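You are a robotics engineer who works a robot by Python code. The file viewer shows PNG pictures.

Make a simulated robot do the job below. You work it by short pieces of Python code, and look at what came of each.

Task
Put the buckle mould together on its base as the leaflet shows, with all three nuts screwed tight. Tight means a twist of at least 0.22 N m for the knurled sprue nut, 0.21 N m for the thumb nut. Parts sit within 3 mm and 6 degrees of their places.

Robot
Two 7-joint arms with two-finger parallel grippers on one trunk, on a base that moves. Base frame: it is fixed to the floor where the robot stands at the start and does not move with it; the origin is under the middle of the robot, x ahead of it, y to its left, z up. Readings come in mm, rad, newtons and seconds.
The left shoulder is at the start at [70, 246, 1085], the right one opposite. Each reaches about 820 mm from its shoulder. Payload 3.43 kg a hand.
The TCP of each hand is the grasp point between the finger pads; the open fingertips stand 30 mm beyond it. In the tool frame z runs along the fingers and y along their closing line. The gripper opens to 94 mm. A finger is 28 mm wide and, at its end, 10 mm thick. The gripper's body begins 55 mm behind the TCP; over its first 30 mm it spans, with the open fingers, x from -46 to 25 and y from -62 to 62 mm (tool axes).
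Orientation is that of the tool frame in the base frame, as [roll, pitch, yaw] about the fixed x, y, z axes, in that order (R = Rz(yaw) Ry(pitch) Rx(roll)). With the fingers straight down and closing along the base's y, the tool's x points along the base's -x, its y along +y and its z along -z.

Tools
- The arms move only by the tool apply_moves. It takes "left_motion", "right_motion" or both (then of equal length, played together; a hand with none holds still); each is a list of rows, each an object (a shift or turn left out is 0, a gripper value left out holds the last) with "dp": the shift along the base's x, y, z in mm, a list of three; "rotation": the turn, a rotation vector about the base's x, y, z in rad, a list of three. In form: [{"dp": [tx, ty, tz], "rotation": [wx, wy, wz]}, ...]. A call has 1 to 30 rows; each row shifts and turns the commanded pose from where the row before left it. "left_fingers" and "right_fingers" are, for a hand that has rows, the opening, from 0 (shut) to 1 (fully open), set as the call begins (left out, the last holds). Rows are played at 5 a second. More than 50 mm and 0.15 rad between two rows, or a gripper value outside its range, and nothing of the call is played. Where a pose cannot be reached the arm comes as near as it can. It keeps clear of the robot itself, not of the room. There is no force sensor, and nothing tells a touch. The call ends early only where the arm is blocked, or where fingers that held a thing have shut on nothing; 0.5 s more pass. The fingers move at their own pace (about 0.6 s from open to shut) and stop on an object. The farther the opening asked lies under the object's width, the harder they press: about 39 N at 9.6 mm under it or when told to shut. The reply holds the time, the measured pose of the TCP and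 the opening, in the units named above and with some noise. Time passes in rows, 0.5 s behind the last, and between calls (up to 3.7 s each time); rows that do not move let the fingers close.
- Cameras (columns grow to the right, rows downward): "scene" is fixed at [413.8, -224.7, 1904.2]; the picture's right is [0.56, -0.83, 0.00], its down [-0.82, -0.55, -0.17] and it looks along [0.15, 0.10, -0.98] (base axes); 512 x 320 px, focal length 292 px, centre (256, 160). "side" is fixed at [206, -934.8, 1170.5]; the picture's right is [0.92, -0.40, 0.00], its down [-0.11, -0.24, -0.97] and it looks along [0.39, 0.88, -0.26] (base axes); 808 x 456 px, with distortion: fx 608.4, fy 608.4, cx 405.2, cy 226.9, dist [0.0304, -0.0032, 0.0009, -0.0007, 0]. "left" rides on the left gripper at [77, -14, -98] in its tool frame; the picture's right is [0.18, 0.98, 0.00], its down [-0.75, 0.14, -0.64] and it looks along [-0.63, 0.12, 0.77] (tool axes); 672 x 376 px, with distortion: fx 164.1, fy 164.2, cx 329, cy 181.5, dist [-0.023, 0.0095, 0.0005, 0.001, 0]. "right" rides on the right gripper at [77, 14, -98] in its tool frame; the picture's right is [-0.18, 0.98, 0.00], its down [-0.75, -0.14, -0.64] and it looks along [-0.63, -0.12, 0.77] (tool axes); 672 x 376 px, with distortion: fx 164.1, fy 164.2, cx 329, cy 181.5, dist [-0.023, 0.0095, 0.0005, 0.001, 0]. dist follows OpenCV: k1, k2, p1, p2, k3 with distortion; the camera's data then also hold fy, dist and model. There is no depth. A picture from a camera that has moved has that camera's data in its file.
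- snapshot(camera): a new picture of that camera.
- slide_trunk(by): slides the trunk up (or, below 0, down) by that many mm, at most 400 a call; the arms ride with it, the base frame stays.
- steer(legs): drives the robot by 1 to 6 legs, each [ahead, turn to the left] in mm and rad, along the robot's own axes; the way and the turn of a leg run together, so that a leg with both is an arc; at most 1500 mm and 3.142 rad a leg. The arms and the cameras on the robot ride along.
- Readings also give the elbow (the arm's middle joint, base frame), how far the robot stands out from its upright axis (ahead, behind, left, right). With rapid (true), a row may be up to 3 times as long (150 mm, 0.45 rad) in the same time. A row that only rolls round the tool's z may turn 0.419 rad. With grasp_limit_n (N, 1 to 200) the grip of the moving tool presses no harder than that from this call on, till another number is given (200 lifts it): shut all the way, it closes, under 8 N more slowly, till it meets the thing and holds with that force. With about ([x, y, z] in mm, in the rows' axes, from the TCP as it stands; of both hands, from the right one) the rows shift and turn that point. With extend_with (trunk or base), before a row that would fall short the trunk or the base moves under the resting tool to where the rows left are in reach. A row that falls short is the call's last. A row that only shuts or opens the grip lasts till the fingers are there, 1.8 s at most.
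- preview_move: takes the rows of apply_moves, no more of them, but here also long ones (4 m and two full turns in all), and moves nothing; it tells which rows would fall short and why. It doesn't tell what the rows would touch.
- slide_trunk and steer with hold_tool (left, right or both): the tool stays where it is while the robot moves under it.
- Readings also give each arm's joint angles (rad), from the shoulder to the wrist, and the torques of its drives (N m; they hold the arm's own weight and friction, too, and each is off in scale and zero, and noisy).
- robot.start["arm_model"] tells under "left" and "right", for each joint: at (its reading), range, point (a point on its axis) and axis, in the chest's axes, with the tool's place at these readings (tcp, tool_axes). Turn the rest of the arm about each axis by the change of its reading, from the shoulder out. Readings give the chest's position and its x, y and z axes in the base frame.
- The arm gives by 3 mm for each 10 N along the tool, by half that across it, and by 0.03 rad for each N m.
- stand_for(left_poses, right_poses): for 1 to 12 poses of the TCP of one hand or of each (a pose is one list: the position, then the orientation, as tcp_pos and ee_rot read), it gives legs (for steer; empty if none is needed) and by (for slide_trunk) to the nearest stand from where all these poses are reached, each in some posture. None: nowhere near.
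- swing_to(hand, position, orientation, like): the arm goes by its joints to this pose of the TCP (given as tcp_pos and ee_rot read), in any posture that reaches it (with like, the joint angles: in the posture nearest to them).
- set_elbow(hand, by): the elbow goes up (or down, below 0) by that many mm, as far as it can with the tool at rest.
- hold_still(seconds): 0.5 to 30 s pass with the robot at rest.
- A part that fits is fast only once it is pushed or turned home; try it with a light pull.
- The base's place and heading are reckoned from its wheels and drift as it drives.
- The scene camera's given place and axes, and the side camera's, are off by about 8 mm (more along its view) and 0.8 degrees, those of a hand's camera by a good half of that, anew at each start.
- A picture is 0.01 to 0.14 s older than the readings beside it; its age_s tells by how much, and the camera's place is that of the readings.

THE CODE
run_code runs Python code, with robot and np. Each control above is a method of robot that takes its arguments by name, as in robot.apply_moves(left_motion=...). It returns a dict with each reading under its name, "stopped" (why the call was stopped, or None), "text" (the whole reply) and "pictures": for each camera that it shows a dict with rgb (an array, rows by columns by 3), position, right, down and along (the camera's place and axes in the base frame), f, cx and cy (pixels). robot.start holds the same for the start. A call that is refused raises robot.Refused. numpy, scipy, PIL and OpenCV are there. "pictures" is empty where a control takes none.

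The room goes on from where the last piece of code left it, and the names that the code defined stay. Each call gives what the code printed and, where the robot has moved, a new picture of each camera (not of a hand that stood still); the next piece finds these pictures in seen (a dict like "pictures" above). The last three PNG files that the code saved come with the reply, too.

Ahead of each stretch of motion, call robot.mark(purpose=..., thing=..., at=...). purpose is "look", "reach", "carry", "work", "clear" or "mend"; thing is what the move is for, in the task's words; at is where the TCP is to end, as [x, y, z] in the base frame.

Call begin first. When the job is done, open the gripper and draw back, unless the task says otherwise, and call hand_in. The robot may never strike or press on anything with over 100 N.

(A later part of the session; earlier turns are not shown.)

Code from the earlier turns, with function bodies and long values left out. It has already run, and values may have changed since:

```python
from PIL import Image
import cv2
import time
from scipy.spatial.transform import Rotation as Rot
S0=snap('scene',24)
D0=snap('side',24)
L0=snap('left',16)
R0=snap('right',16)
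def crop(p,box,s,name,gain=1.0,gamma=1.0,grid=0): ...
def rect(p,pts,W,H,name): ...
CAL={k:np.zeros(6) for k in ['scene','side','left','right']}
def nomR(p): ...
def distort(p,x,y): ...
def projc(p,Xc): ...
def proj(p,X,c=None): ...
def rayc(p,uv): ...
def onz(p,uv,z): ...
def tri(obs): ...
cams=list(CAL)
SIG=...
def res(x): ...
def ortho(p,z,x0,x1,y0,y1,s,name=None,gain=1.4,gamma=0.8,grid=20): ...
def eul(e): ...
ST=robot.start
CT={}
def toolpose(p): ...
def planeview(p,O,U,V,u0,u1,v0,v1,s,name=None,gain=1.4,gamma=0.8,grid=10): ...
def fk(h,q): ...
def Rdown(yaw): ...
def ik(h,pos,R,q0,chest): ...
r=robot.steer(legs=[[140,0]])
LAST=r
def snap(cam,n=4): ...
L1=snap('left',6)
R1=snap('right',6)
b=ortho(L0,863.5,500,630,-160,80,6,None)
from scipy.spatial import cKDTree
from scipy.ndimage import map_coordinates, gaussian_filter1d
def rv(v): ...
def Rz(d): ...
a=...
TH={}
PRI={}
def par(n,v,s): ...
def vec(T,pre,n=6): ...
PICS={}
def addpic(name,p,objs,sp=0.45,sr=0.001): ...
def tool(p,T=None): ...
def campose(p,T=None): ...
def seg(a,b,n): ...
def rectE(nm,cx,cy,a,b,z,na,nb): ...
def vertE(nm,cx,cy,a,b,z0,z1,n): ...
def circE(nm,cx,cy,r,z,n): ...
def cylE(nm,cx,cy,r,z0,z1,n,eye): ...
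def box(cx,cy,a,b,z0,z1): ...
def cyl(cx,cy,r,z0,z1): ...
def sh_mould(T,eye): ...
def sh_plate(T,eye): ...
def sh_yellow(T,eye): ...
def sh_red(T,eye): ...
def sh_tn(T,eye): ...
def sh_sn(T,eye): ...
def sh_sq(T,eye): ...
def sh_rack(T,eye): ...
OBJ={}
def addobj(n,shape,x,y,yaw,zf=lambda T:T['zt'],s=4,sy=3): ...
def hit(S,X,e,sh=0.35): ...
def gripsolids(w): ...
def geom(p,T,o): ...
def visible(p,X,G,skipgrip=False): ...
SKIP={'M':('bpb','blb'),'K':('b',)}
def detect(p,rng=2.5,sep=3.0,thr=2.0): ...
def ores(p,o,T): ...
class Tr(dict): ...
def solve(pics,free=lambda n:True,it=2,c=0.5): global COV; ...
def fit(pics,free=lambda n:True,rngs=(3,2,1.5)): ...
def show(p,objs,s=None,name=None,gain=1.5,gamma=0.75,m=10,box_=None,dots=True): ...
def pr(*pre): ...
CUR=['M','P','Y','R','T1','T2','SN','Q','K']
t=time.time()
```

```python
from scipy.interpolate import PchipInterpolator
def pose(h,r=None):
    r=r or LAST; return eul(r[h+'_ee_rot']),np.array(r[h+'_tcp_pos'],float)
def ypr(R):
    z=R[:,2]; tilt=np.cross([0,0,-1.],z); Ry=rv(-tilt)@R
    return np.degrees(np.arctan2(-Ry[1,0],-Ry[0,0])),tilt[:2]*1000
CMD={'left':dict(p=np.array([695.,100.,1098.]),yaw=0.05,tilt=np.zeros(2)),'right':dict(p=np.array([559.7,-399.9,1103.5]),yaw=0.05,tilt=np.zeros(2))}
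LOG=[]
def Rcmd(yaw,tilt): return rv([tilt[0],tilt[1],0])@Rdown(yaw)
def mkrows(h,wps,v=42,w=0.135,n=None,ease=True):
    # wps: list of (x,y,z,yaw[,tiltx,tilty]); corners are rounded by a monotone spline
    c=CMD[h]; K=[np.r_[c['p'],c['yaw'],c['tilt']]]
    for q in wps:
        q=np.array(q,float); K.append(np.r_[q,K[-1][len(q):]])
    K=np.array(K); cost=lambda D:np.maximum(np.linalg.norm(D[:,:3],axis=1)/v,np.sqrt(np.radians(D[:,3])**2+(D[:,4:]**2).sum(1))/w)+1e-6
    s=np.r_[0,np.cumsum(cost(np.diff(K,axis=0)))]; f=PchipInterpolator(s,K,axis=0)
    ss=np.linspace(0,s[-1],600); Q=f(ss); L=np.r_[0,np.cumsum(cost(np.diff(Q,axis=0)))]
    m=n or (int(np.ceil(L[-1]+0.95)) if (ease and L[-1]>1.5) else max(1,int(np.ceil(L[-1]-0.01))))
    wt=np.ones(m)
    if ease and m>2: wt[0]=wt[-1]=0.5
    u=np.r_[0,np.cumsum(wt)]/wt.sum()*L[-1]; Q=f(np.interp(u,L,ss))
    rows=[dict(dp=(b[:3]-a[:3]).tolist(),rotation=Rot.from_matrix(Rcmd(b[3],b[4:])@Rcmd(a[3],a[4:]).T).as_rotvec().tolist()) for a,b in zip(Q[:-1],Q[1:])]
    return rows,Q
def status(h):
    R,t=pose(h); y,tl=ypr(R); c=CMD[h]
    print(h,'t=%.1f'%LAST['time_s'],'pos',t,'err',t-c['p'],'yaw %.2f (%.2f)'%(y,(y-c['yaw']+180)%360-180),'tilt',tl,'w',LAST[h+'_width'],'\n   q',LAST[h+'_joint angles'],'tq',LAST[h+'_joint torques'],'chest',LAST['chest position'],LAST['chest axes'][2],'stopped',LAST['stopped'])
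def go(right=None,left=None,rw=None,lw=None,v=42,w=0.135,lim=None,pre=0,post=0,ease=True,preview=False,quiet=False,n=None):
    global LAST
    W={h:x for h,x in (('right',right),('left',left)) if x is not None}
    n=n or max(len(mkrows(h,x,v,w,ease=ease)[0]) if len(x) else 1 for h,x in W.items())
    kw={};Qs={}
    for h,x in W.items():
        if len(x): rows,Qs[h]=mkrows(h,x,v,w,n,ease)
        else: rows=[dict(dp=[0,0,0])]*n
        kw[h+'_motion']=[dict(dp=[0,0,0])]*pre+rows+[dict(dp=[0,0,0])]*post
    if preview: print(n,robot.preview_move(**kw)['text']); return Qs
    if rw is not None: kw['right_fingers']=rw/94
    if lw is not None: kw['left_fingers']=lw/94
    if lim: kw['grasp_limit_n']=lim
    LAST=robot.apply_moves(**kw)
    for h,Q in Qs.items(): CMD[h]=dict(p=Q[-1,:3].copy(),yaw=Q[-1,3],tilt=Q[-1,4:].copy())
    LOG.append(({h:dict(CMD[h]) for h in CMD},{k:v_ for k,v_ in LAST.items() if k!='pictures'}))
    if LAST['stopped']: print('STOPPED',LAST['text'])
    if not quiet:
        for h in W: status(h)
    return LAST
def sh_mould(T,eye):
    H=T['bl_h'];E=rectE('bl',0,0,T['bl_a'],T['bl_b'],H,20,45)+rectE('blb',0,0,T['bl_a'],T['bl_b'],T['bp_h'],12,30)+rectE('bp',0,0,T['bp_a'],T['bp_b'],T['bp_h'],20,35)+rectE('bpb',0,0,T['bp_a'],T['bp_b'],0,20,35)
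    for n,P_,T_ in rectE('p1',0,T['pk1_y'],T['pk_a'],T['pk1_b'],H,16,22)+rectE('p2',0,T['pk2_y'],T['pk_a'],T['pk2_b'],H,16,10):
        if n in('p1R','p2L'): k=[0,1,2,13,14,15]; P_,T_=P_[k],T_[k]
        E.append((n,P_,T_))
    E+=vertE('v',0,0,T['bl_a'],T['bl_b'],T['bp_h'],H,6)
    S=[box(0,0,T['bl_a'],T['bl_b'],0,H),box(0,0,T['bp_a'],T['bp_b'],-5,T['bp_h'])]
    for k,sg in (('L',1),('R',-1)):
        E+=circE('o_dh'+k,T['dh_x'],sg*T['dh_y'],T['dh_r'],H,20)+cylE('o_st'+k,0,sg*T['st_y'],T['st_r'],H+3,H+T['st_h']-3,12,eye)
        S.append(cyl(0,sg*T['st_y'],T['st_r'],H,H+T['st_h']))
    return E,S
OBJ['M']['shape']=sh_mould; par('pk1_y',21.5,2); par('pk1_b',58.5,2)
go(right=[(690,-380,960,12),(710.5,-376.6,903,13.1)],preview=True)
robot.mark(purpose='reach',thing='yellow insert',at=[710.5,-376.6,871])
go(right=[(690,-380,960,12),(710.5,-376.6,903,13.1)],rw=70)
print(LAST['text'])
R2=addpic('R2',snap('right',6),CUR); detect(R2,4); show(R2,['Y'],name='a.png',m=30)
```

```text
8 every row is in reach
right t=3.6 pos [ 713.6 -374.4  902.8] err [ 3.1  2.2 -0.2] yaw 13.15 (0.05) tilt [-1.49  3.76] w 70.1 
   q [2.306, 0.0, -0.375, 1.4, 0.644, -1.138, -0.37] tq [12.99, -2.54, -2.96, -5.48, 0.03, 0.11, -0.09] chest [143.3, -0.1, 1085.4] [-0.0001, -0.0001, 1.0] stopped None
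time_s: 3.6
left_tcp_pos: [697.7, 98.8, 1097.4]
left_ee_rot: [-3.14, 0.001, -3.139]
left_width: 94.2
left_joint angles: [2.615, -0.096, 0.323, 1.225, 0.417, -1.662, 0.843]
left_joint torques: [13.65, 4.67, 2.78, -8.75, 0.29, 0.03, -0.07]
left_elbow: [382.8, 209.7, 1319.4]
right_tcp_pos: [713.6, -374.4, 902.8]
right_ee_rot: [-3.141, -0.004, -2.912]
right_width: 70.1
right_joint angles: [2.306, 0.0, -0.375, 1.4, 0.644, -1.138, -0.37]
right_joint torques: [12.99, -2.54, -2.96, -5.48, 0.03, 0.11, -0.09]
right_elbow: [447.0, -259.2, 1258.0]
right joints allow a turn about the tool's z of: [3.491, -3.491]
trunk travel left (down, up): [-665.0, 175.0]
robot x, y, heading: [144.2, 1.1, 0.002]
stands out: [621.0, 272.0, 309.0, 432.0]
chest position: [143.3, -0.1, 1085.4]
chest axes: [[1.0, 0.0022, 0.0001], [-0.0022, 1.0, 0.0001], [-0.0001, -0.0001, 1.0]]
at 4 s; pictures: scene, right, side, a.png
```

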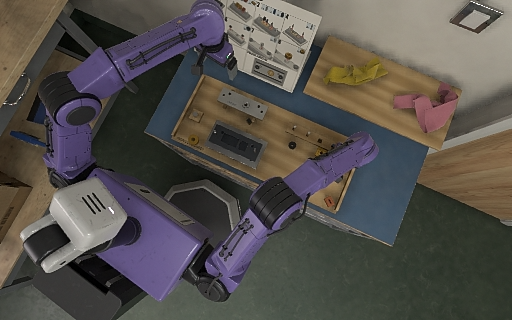

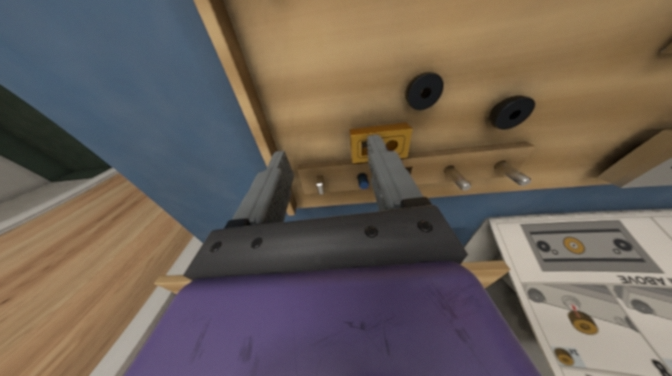

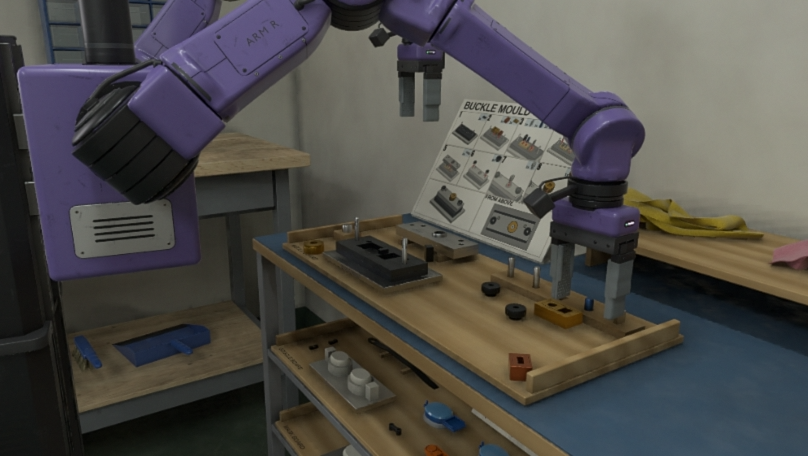

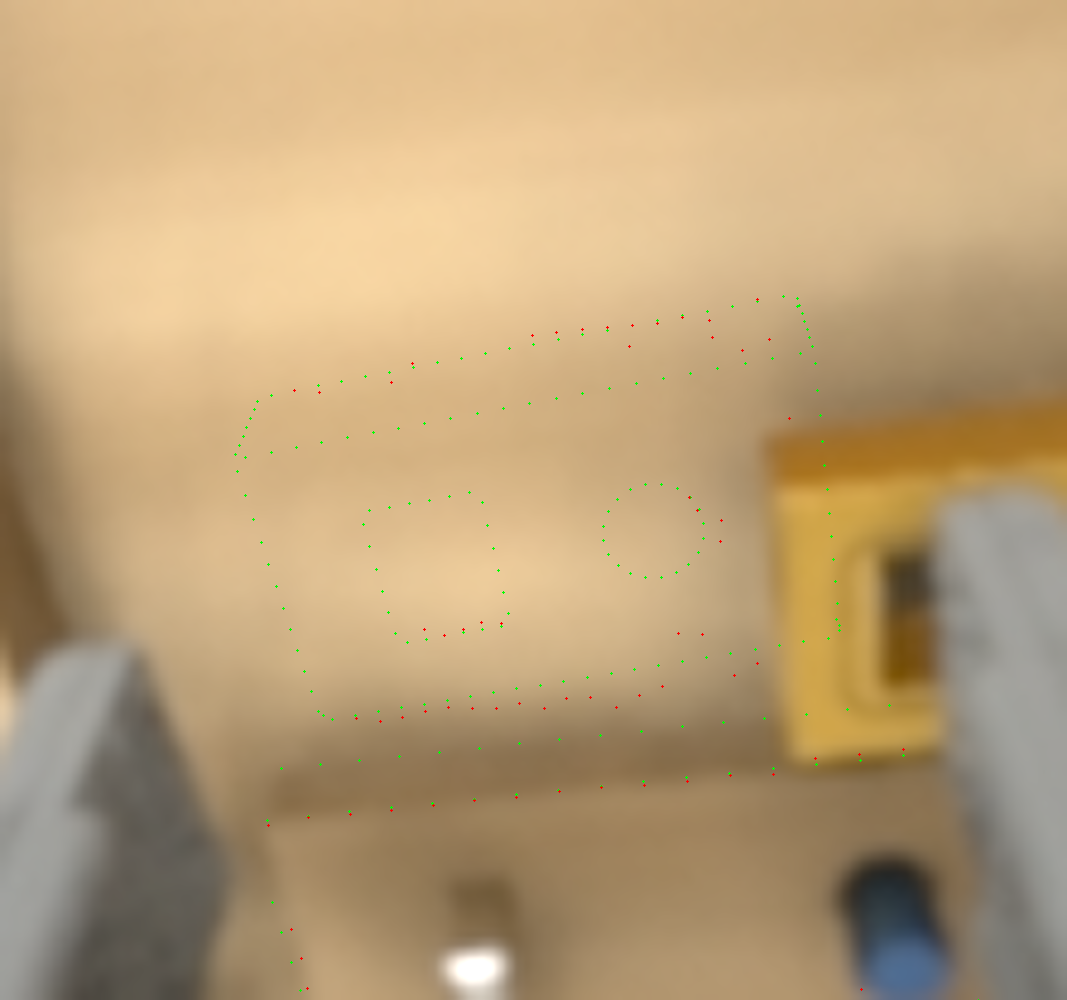

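```python
D2=snap('side',6); S2=snap('scene',4)
print(onz(R2,[[351,134],[352,163],[412,128],[408,158]],848.3))
c=onz(R2,[[351,134],[352,163],[412,128],[408,158]],848.3); m=c.mean(0); d=(c[2]+c[3]-c[0]-c[1]); 
addobj('Y2',sh_yellow,m[0],m[1],np.degrees(np.arctan2(-d[0],d[1])))
par('f_d',0.3,0.3); par('f_x',14,0.3)
def sh_fing(w):
    def f(T,eye):
        E=[];d=T['f_d']
        for k,sg in (('a',-1),('b',1)):
            y=sg*(w/2+d); E+=[(k+'e',)+seg((9,y,30-d),(-11,y,30-d),14),(k+'v',)+seg((-T['f_x']+d,y,26),(-T['f_x']+d,y,3),12),(k+'t',)+seg((T['f_x']-d,y+sg*2,30-d),(T['f_x']-d,y+sg*5,30-d),3)]
        return E,[]
    return f
def fobj(p):
    n='F_'+p['name']; OBJ[n]=dict(shape=sh_fing(p['w']),pose=lambda T,q:tool(q,T)); 
    if n not in p['objs']: p['objs'].append(n)
# pins in the rack
for n,v,s in [('dw_r',4,1),('dw_top',43,3),('bu_r',5,1),('bu_top',28,2),('bd_a',15.5,1),('bd_b',5,1)]: par(n,v,s)
def sh_dowel(T,eye): return circE('o_t',0,0,T['dw_r']-.5,T['dw_top'],12)+cylE('o_s',0,0,T['dw_r'],15,T['dw_top']-3,14,eye),[cyl(0,0,T['dw_r'],0,T['dw_top']-.3)]
def sh_blue(T,eye): return circE('o_t',0,0,T['bu_r']-.3,T['bu_top'],16)+cylE('o_s',0,0,T['bu_r'],14,T['bu_top']-2,8,eye),[cyl(0,0,T['bu_r'],0,T['bu_top']-.2)]
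def sh_blade(T,eye):
    a,b,H=T['bd_a'],T['bd_b'],T['bu_top']; return rectE('o_t',0,0,a,b,H,8,3)+vertE('v',0,0,a,b,13,H,7),[box(0,0,a,b,0,H)]
addobj('D1',sh_dowel,732.5,-179.5,0,sy=.01); addobj('D2',sh_dowel,741.5,-233,0,sy=.01); addobj('B',sh_blue,758,-334,0,sy=.01); addobj('BD',sh_blade,766.5,-384,9.5)
for p in PICS.values(): p['objs']+=['D1','D2','B','BD']
CUR=['M','P','Y2','R','T1','T2','SN','Q','K','D1','D2','B','BD']
R2['objs']=list(CUR); addpic('D2',D2,CUR)
for p in (R1,R2,L1): fobj(p)
fit([R2,D2],lambda n:n.startswith('Y2'),(4,3,2))
fit(list(PICS.values()),rngs=(3,2.5,2,1.5)); pr('')
show(R2,[],name='a.png',box_=(230,60,550,220)); show(D2,['Y2','T1','R','BD'],name='b.png'); show(L1,[],name='c.png',box_=(190,120,450,230))
```

```text
[[ 702.34 -352.92  848.3 ]
 [ 735.93 -347.54  848.3 ]
 [ 693.65 -295.59  848.3 ]
 [ 726.71 -287.87  848.3 ]]
c_scene0=1.06; c_scene1=4.25; c_scene2=15.16; c_scene3=-10.63; c_scene4=-0.88; c_scene5=-8.29; c_side0=6.65; c_side1=-0.26; c_side2=-6.33; c_side3=-2.31; c_side4=2.90; c_side5=-4.48; c_left0=0.71; c_left1=-4.01; c_left2=-3.24; c_left3=-0.22; c_left4=4.91; c_left5=9.54; c_right0=2.52; c_right1=-0.41; c_right2=2.85; c_right3=1.98; c_right4=-7.28; c_right5=-1.66; zt=831.54; bl_a=69.47; bl_b=182.91; bl_h=31.09; bp_a=108.84; bp_b=207.23; bp_h=11.86; pk_a=31.67; pk1_y=22.00; pk1_b=58.04; pk2_y=-30.64; pk2_b=23.75; pk_d=12.00; dh_x=13.91; dh_y=59.05; dh_r=4.13; st_y=77.00; st_r=3.31; st_h=42.00; tp_a=57.56; tp_b=184.66; tp_h=17.92; tp_z=11.35; tp_dr=4.01; tp_sr=3.58; tp_cy=-13.43; tp_cr=8.63; tp_br=14.00; tp_bh=6.57; y_a=31.28; y_b=58.09; y_h=16.57; y_ry=11.23; y_r=5.48; y_sy=-11.88; y_sa=15.44; y_sb=12.94; r_a=32.17; r_b=22.20; r_sa=15.98; r_sb=6.24; r_sy=0.45; r_sx=0.34; tn_r=13.62; tn_h=15.27; tn_hr=3.67; tn_z=5.64; sn_r=18.26; sn_h=17.19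; sn_hr=6.34; sq_a=13.84; sq_b=12.88; sq_h=26.25; rk_a=40.25; rk_b=256.71; rk_h=10.99; rk_sy=-2.55; rk_sa=15.73; rk_sb=13.14; M.x=565.33; M.y=-34.89; M.a=9.51; P.x=701.94; P.y=28.87; P.a=9.48; Y.x=709.66; Y.y=-374.43; Y.a=13.25; R.x=580.41; R.y=-428.94; R.a=61.13; T1.x=677.10; T1.y=-208.22; T1.a=0.00; T2.x=663.36; T2.y=-294.95; T2.a=0.00; SN.x=490.13; SN.y=102.67; SN.a=-0.00; Q.x=661.99; Q.y=-27.20; Q.a=76.42; K.x=748.61; K.y=-279.95; K.a=9.52; p_L0_0=2.06; p_L0_1=-0.33; p_L0_2=0.36; p_L0_3=-1.01; p_L0_4=1.52; p_L0_5=0.52; p_R0_0=0.46; p_R0_1=0.85; p_R0_2=0.65; p_R0_3=-0.80; p_R0_4=-0.88; p_R0_5=0.13; p_L1_0=0.15; p_L1_1=0.28; p_L1_2=0.44; p_L1_3=1.55; p_L1_4=-0.80; p_L1_5=-0.57; p_R1_0=-0.32; p_R1_1=1.46; p_R1_2=1.19; p_R1_3=-0.34; p_R1_4=0.11; p_R1_5=0.92; p_R2_0=0.06; p_R2_1=-0.38; p_R2_2=-0.16; p_R2_3=-0.15; p_R2_4=0.14; p_R2_5=-0.17; Y2.x=713.70; Y2.y=-321.86; Y2.a=9.92; f_d=0.25; f_x=13.96; dw_r=4.97; dw_top=41.80; bu_r=5.27; bu_top=25.88; bd_a=16.07; bd_b=5.81; D1.x=731.61; D1.y=-179.35; D1.a=-0.00; D2.x=740.92; D2.y=-233.19; D2.a=0.00; B.x=757.18; B.y=-331.70; B.a=0.00; BD.x=765.58; BD.y=-381.67; BD.a=9.88
at 4 s; pictures: a.png, b.png, c.png
```

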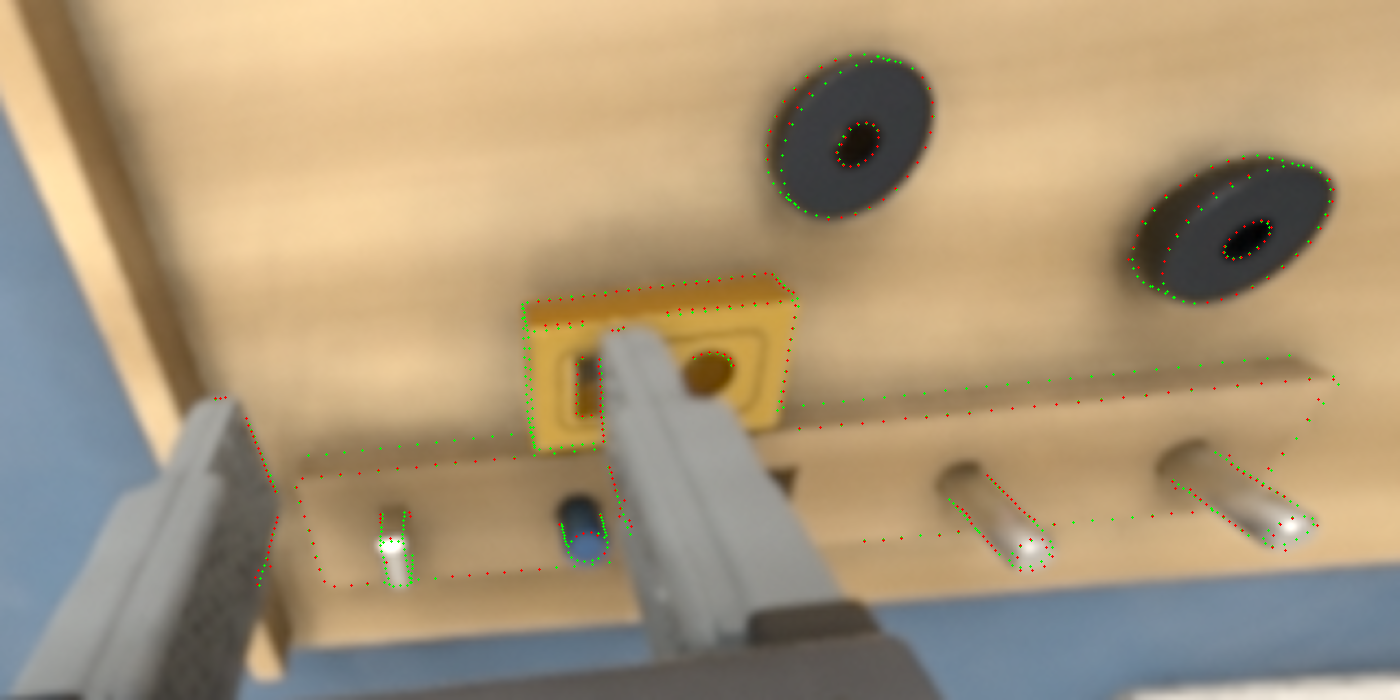

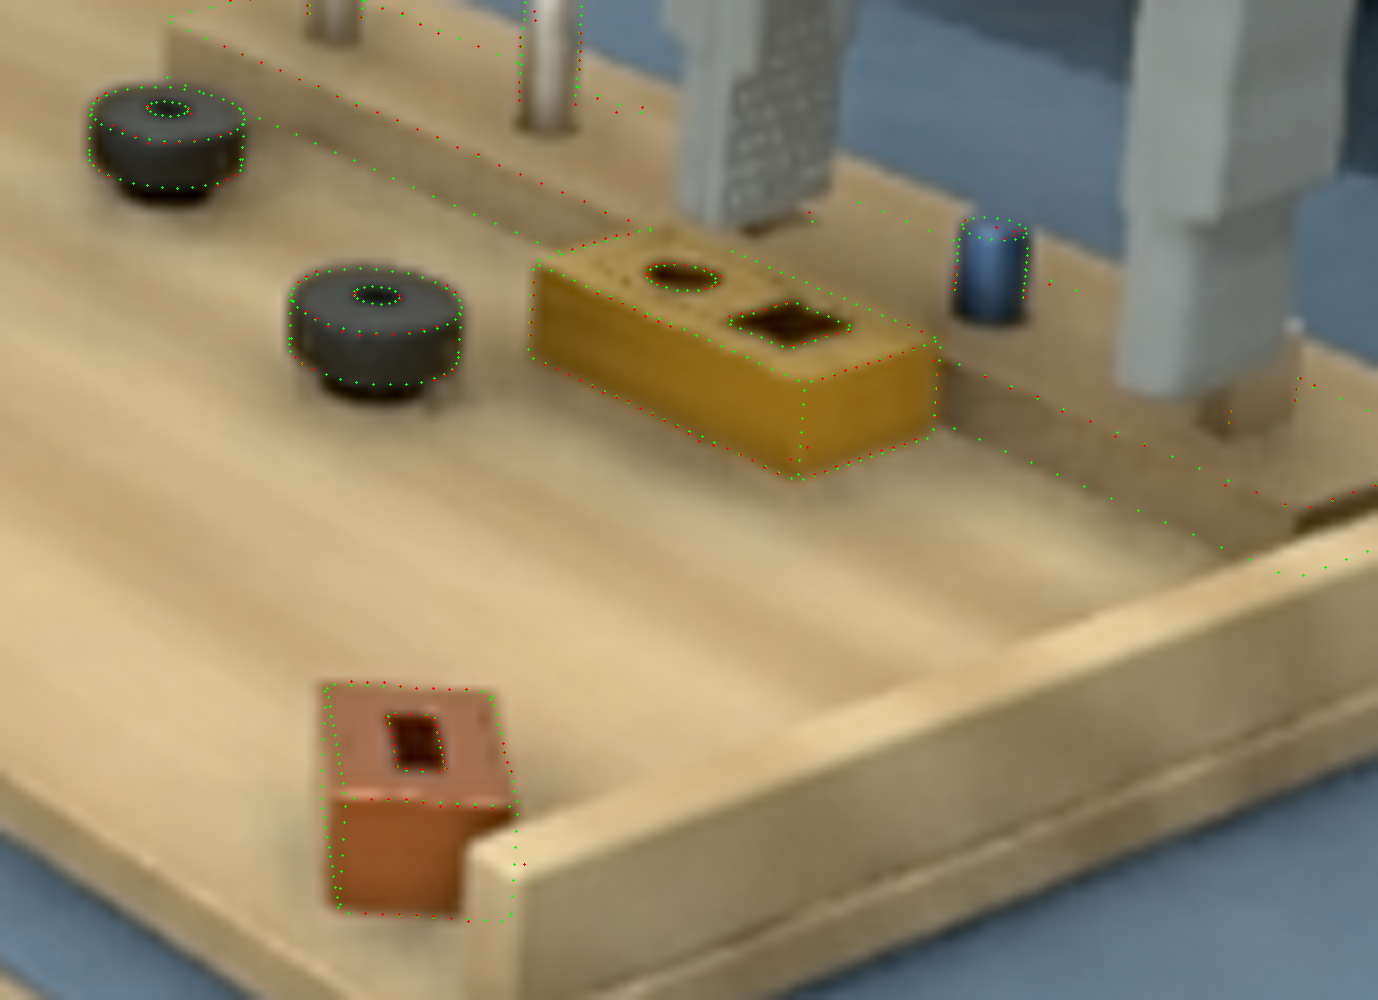

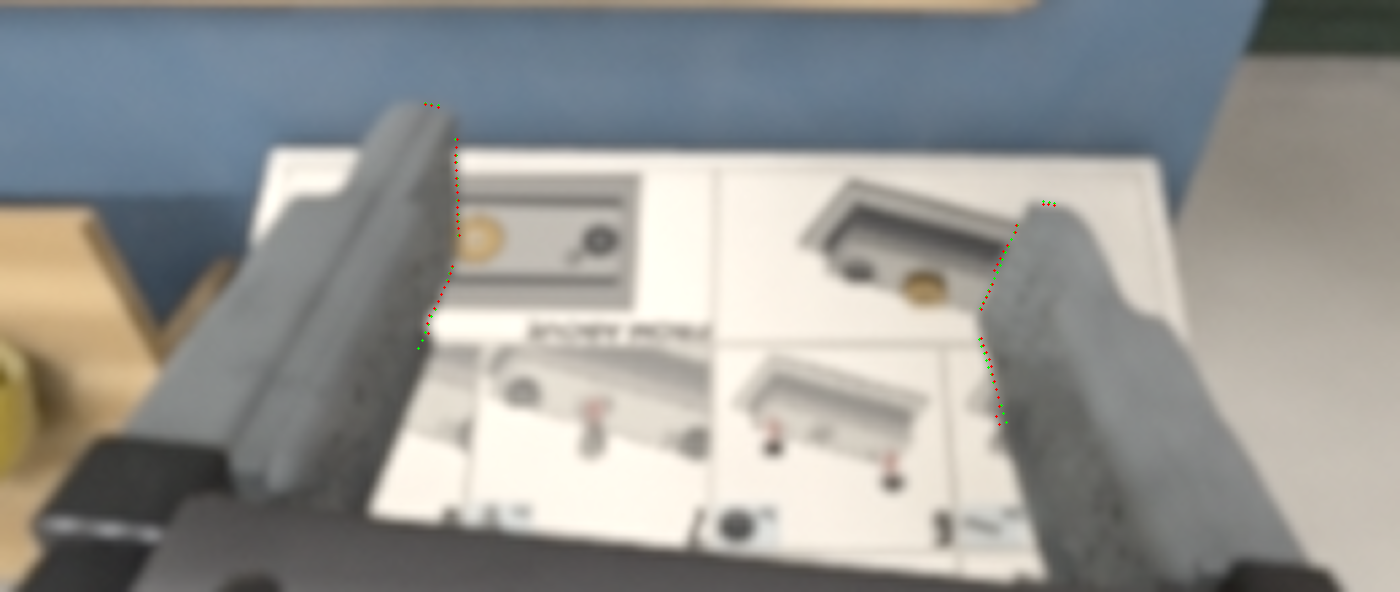

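```python
CMD['right']['p']+=[2.9,1.2,-0.1]; CMD['left']['p']=np.array([697.7,99.8,1097.4]); CMD['left']['yaw']=0.13
robot.mark(purpose='reach',thing='yellow insert',at=[713.7,-321.9,871.6])
go(right=[(713.9,-326,893,10.2),(714,-322,884,9.9),(714,-322,871.8,9.9)],v=22)
par('f_xn',13.3,1);par('f_x',13.7,1);par('f_z',29.8,0.4)
def sh_fing(w):
    def f(T,eye):
        E=[];d=T['f_d'];z=T['f_z']
        for k,sg in (('a',-1),('b',1)):
            y=sg*(w/2+d); E+=[(k+'e',)+seg((9,y,z),(-11,y,z),14),(k+'v',)+seg((-T['f_x'],y,26),(-T['f_x'],y,8),10),(k+'t',)+seg((T['f_xn'],y+sg*2,z),(T['f_xn'],y+sg*5,z),3)]
        return E,[]
    return f
for p in (R1,R2,L1): fobj(p)
R3=addpic('R3',snap('right',6),CUR); fobj(R3)
fit([R3],lambda n:n.startswith('p_R3'),(3,2))
fit(list(PICS.values()),rngs=(2,1.5)); pr('c_','p_R','Y2','y_','zt','f_','M.')
print(tool(R3)[1],ypr(tool(R3)[0]))
show(R3,['Y2'],name='a.png',m=30)
```

```text
right t=5.1 pos [ 714.2 -323.   872. ] err [ 0.2 -1.   0.2] yaw 10.00 (0.10) tilt [-4.23  3.32] w 70.1 
   q [2.271, -0.093, -0.314, 1.452, 0.661, -1.044, -0.278] tq [13.06, -0.34, -2.92, -6.15, 0.03, 0.07, -0.07] chest [143.3, 0.0, 1085.4] [0.0, -0.0001, 1.0] stopped None
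c_scene0=1.30; c_scene1=3.67; c_scene2=14.54; c_scene3=-11.17; c_scene4=-0.36; c_scene5=-8.17; c_side0=7.29; c_side1=-0.53; c_side2=-6.49; c_side3=-2.48; c_side4=2.92; c_side5=-4.24; c_left0=0.63; c_left1=-3.75; c_left2=-2.83; c_left3=-0.26; c_left4=4.85; c_left5=9.65; c_right0=2.57; c_right1=-0.04; c_right2=3.13; c_right3=2.70; c_right4=-7.40; c_right5=-1.30; zt=831.80; y_a=31.17; y_b=58.22; y_h=16.49; y_ry=11.04; y_r=5.69; y_sy=-11.90; y_sa=15.37; y_sb=13.35; M.x=565.79; M.y=-35.49; M.a=9.50; p_R0_0=0.52; p_R0_1=0.35; p_R0_2=0.98; p_R0_3=-1.13; p_R0_4=-1.19; p_R0_5=0.23; p_R1_0=-0.15; p_R1_1=1.02; p_R1_2=1.31; p_R1_3=-0.56; p_R1_4=-0.21; p_R1_5=1.20; p_R2_0=0.16; p_R2_1=-0.82; p_R2_2=-0.05; p_R2_3=-0.26; p_R2_4=0.08; p_R2_5=-0.18; Y2.x=714.10; Y2.y=-322.24; Y2.a=9.89; f_d=0.19; f_x=13.87; f_xn=13.33; f_z=29.74; p_R3_0=-0.20; p_R3_1=0.67; p_R3_2=-0.17; p_R3_3=0.30; p_R3_4=0.23; p_R3_5=-0.19
[ 714.49 -322.35  871.69] (np.float64(9.985200907034278), array([-2.95,  3.12]))
at 5 s; pictures: scene, right, side, a.png
```

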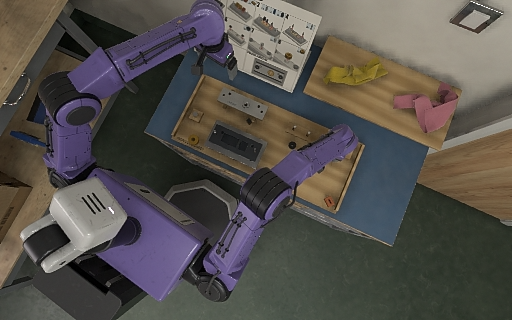

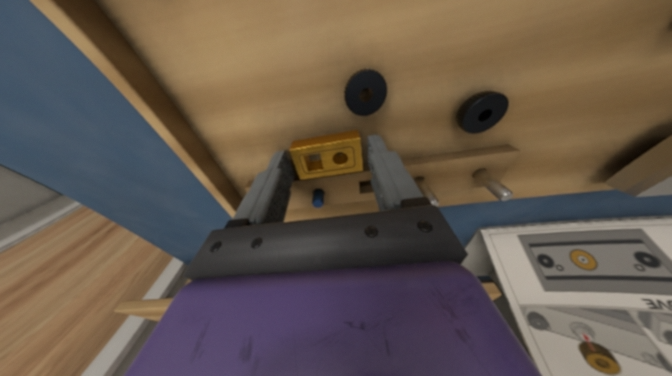

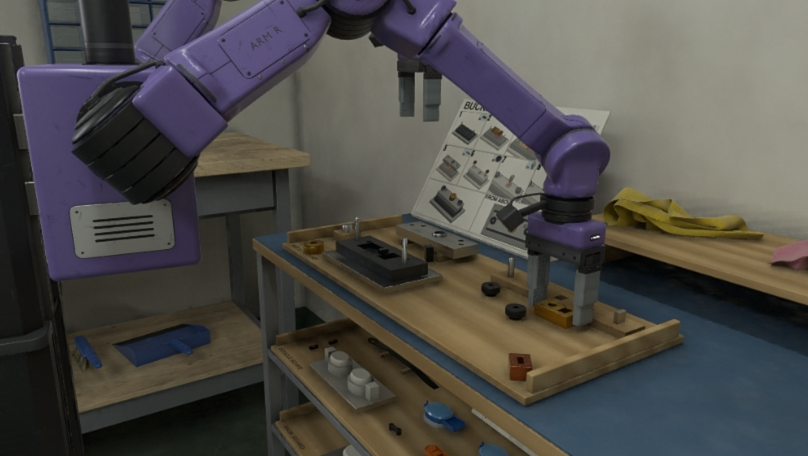

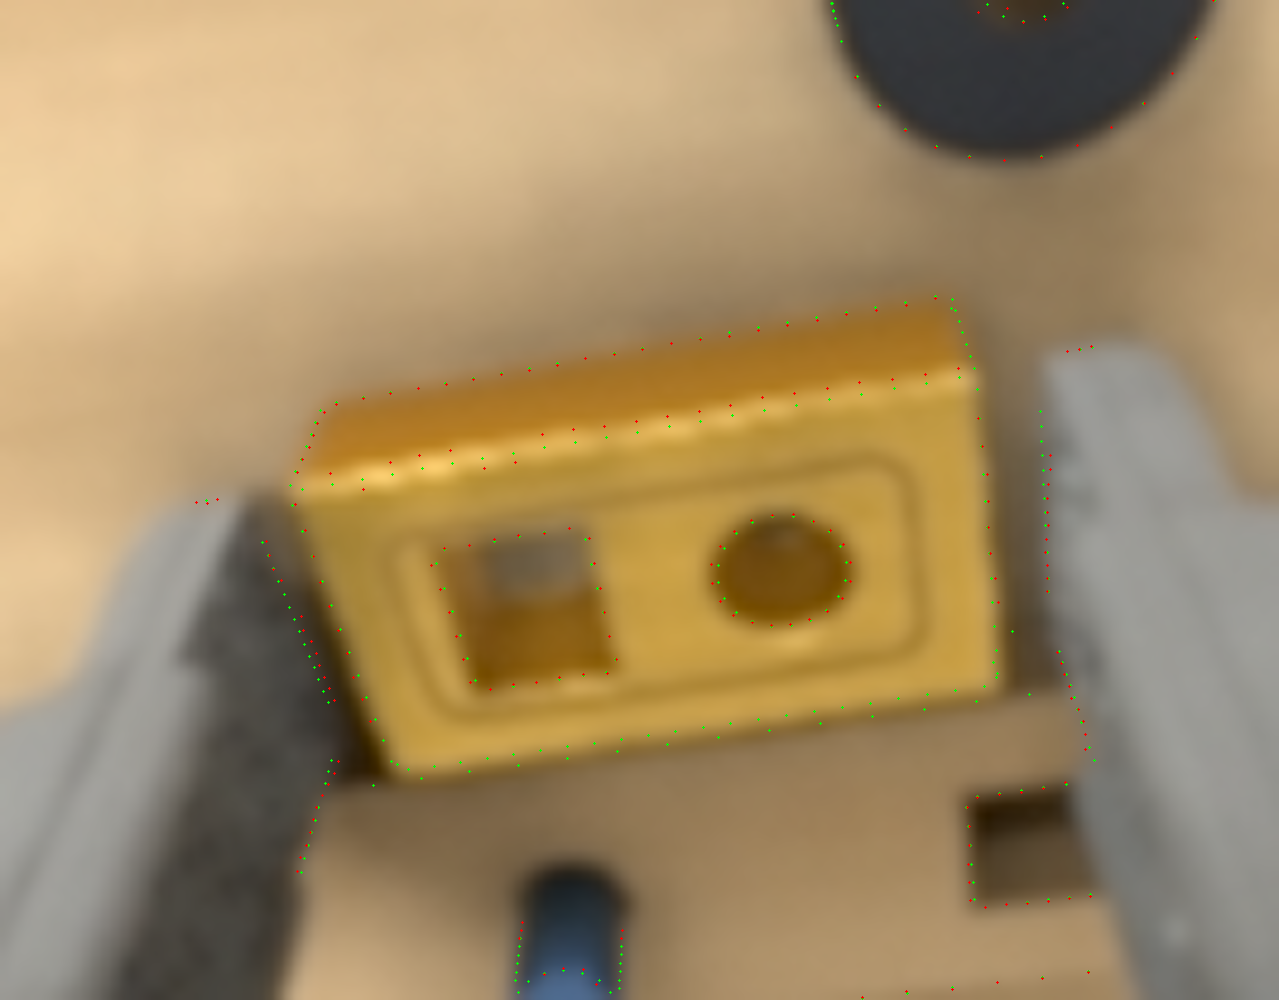

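```python
def Mw(x,y,z=0,o='M'):
    R,t=OBJ[o]['pose'](TH); return R@np.array([x,y,z],float)+t
pk=Mw(0,TH['pk1_y']); print(pk)
go(right=[(714,-322,895,10),(690,-280,950,40),(620,-150,965,105)],preview=True)
robot.mark(purpose='reach',thing='yellow insert',at=[714,-322,871.8])
go(right=[],rw=0,n=2)
R4=addpic('R4',snap('right',4),[o for o in CUR if o!='Y2'])
if LAST['right_width']>50:
    robot.mark(purpose='carry',thing='yellow insert',at=[pk[0],pk[1],893])
    go(right=[(714,-322,895,10),(690,-280,950,40),(620,-150,965,105)])
    R5=addpic('R5',snap('right',4),[o for o in CUR if o!='Y2'])
    go(right=[(575,-45,960,165),(pk[0],pk[1],945,189.5),(pk[0],pk[1],925,189.5)],preview=True)
```

```text
[562.16 -13.79 831.8 ]
14 every row is in reach
right t=5.8 pos [ 714.6 -323.7  870.7] err [ 0.6 -1.7 -1.1] yaw 10.00 (0.10) tilt [-3.25  3.49] w 57.5 
   q [2.269, -0.091, -0.314, 1.449, 0.661, -1.045, -0.278] tq [12.98, -0.65, -3.16, -5.45, 0.05, 0.08, -0.01] chest [143.4, 0.0, 1085.4] [0.0001, 0.0, 1.0] stopped None
right t=9.2 pos [ 619.5 -151.3  966. ] err [-0.5 -1.3  1. ] yaw 105.17 (0.17) tilt [-4.54  1.46] w 57.5 
   q [2.766, -0.117, 0.197, 1.857, 0.319, -1.045, -1.351] tq [9.93, 3.47, 0.43, -6.69, -0.01, 0.07, -0.13] chest [143.8, -0.1, 1085.8] [0.0005, -0.0002, 1.0] stopped None
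13 every row is in reach
at 9 s; pictures: scene, right, side
```

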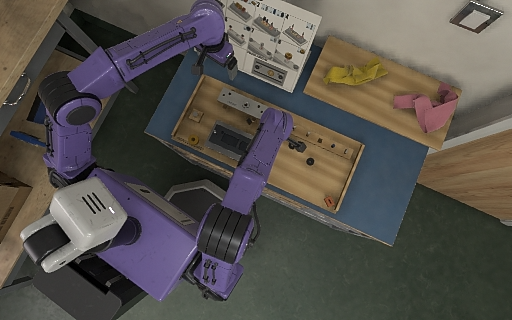

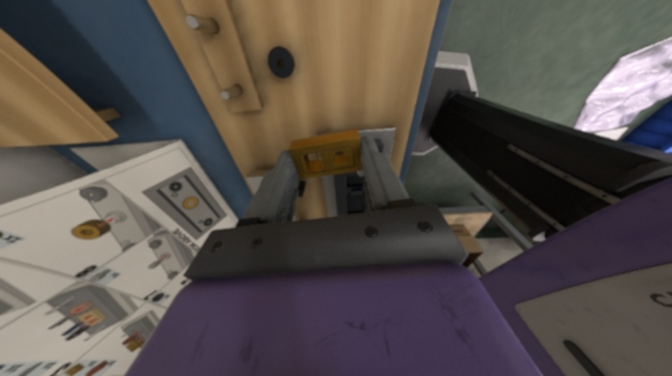

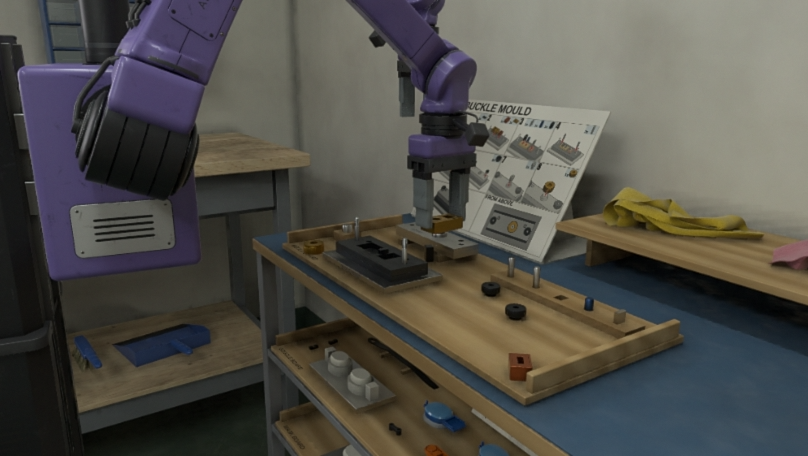

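```python
go(right=[(575,-45,960,165),(pk[0],pk[1],945,189.5),(pk[0],pk[1],922,189.5)])
CUR=[o for o in CUR if o!='Y2']
R6=addpic('R6',snap('right',6),CUR); D6=addpic('D6',snap('side',6),CUR)
def addheld(n,shape,x,y,z,yaw,s=(2,.3,1.5,1,.02,.02)):
    for k,v,sg in zip('xyzarp',(x,y,z,yaw,0,0),s): par(n+'.'+k,v,sg)
    def ps(T,p,n=n):
        R,t=tool(p.get('hand',p),T); R=R@Rdown(0).T
        return R@rv([T[n+'.r'],T[n+'.p'],0])@Rz(T[n+'.a']),t+R@np.array([T[n+'.x'],T[n+'.y'],T[n+'.z']])
    OBJ[n]=dict(shape=shape,pose=ps)
addheld('Yh',sh_yellow,-.4,0,831.8-871.3,0)
D6['hand']=R6
for p in (R4,R5,R6,D6): p['objs'].append('Yh')
SKIP['Yh']=('tL','tR')
fit([R4,R5,R6],lambda n:n.startswith(('p_','Yh')),(4,3,2))
fit(list(PICS.values()),rngs=(2.5,2,1.5)); pr('c_','p_R','Yh','y_','zt','f_','M.','pk','bl_','dh','st_')
def rel(p,a,b):
    Ra,ta=OBJ[a]['pose'](TH,p); Rb,tb=OBJ[b]['pose'](TH,p); R=Rb.T@Ra
    return Rb.T@(ta-tb),np.degrees(np.arctan2(R[1,0],R[0,0])),np.cross([0,0,1],R[:,2])[:2]*1000
print(tool(R6)[1],ypr(tool(R6)[0]),rel(R6,'Yh','M'))
show(R6,['M'],name='a.png',m=10,gain=2.2); show(D6,['M','Yh'],name='b.png',m=10,gain=2.2)
```

```text
right t=12.4 pos [562.7 -16.3 922.9] err [ 0.54 -2.51  0.9 ] yaw -170.49 (0.01) tilt [-3.71  0.39] w 57.5 
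   q [2.608, -0.075, 0.642, 1.874, -0.101, -0.96, -2.203] tq [9.54, 5.79, 3.84, -5.73, 0.13, -0.07, 0.0] chest [143.1, -0.4, 1083.6] [0.0003, 0.0, 1.0] stopped None
c_scene0=1.60; c_scene1=4.12; c_scene2=14.47; c_scene3=-11.71; c_scene4=-0.69; c_scene5=-9.46; c_side0=7.92; c_side1=0.38; c_side2=-7.30; c_side3=-2.22; c_side4=1.66; c_side5=-4.65; c_left0=0.46; c_left1=-4.07; c_left2=-3.12; c_left3=0.45; c_left4=6.43; c_left5=8.96; c_right0=2.30; c_right1=-0.53; c_right2=2.87; c_right3=2.22; c_right4=-6.35; c_right5=-2.78; zt=831.40; bl_a=69.32; bl_b=183.20; bl_h=31.04; pk_a=31.71; pk1_y=22.04; pk1_b=57.99; pk2_y=-30.88; pk2_b=23.85; pk_d=12.00; dh_x=13.87; dh_y=59.05; dh_r=4.34; st_y=76.95; st_r=3.45; st_h=42.00; y_a=31.62; y_b=58.09; y_h=16.41; y_ry=11.03; y_r=5.79; y_sy=-11.98; y_sa=15.29; y_sb=13.46; M.x=564.85; M.y=-35.92; M.a=9.54; p_R0_0=0.52; p_R0_1=-0.37; p_R0_2=0.75; p_R0_3=-1.01; p_R0_4=-1.03; p_R0_5=-0.13; p_R1_0=-0.09; p_R1_1=0.43; p_R1_2=1.06; p_R1_3=-0.16; p_R1_4=0.45; p_R1_5=0.70; p_R2_0=0.10; p_R2_1=-1.16; p_R2_2=-0.24; p_R2_3=-0.37; p_R2_4=0.08; p_R2_5=-0.19; f_d=0.19; f_x=13.40; f_xn=13.89; f_z=29.74; p_R3_0=-0.28; p_R3_1=0.39; p_R3_2=-0.45; p_R3_3=0.26; p_R3_4=0.34; p_R3_5=0.02; p_R4_0=-0.38; p_R4_1=0.54; p_R4_2=0.24; p_R4_3=0.34; p_R4_4=0.06; p_R4_5=-0.15; p_R5_0=0.78; p_R5_1=0.48; p_R5_2=0.07; p_R5_3=0.27; p_R5_4=-0.29; p_R5_5=-0.45; p_R6_0=-0.07; p_R6_1=-0.19; p_R6_2=0.19; p_R6_3=0.13; p_R6_4=0.29; p_R6_5=0.73; Yh.x=-0.81; Yh.y=0.12; Yh.z=-39.44; Yh.a=0.03; Yh.r=9.83; Yh.p=-48.86
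[563.78 -15.92 922.66] (np.float64(-170.47326630804307), array([-3.3 , -1.14])) (array([ 3.09, 19.65, 51.82]), np.float64(179.99176030932423), array([-13.25,  48.27]))
at 12 s; pictures: scene, right, side, a.png, b.png
```

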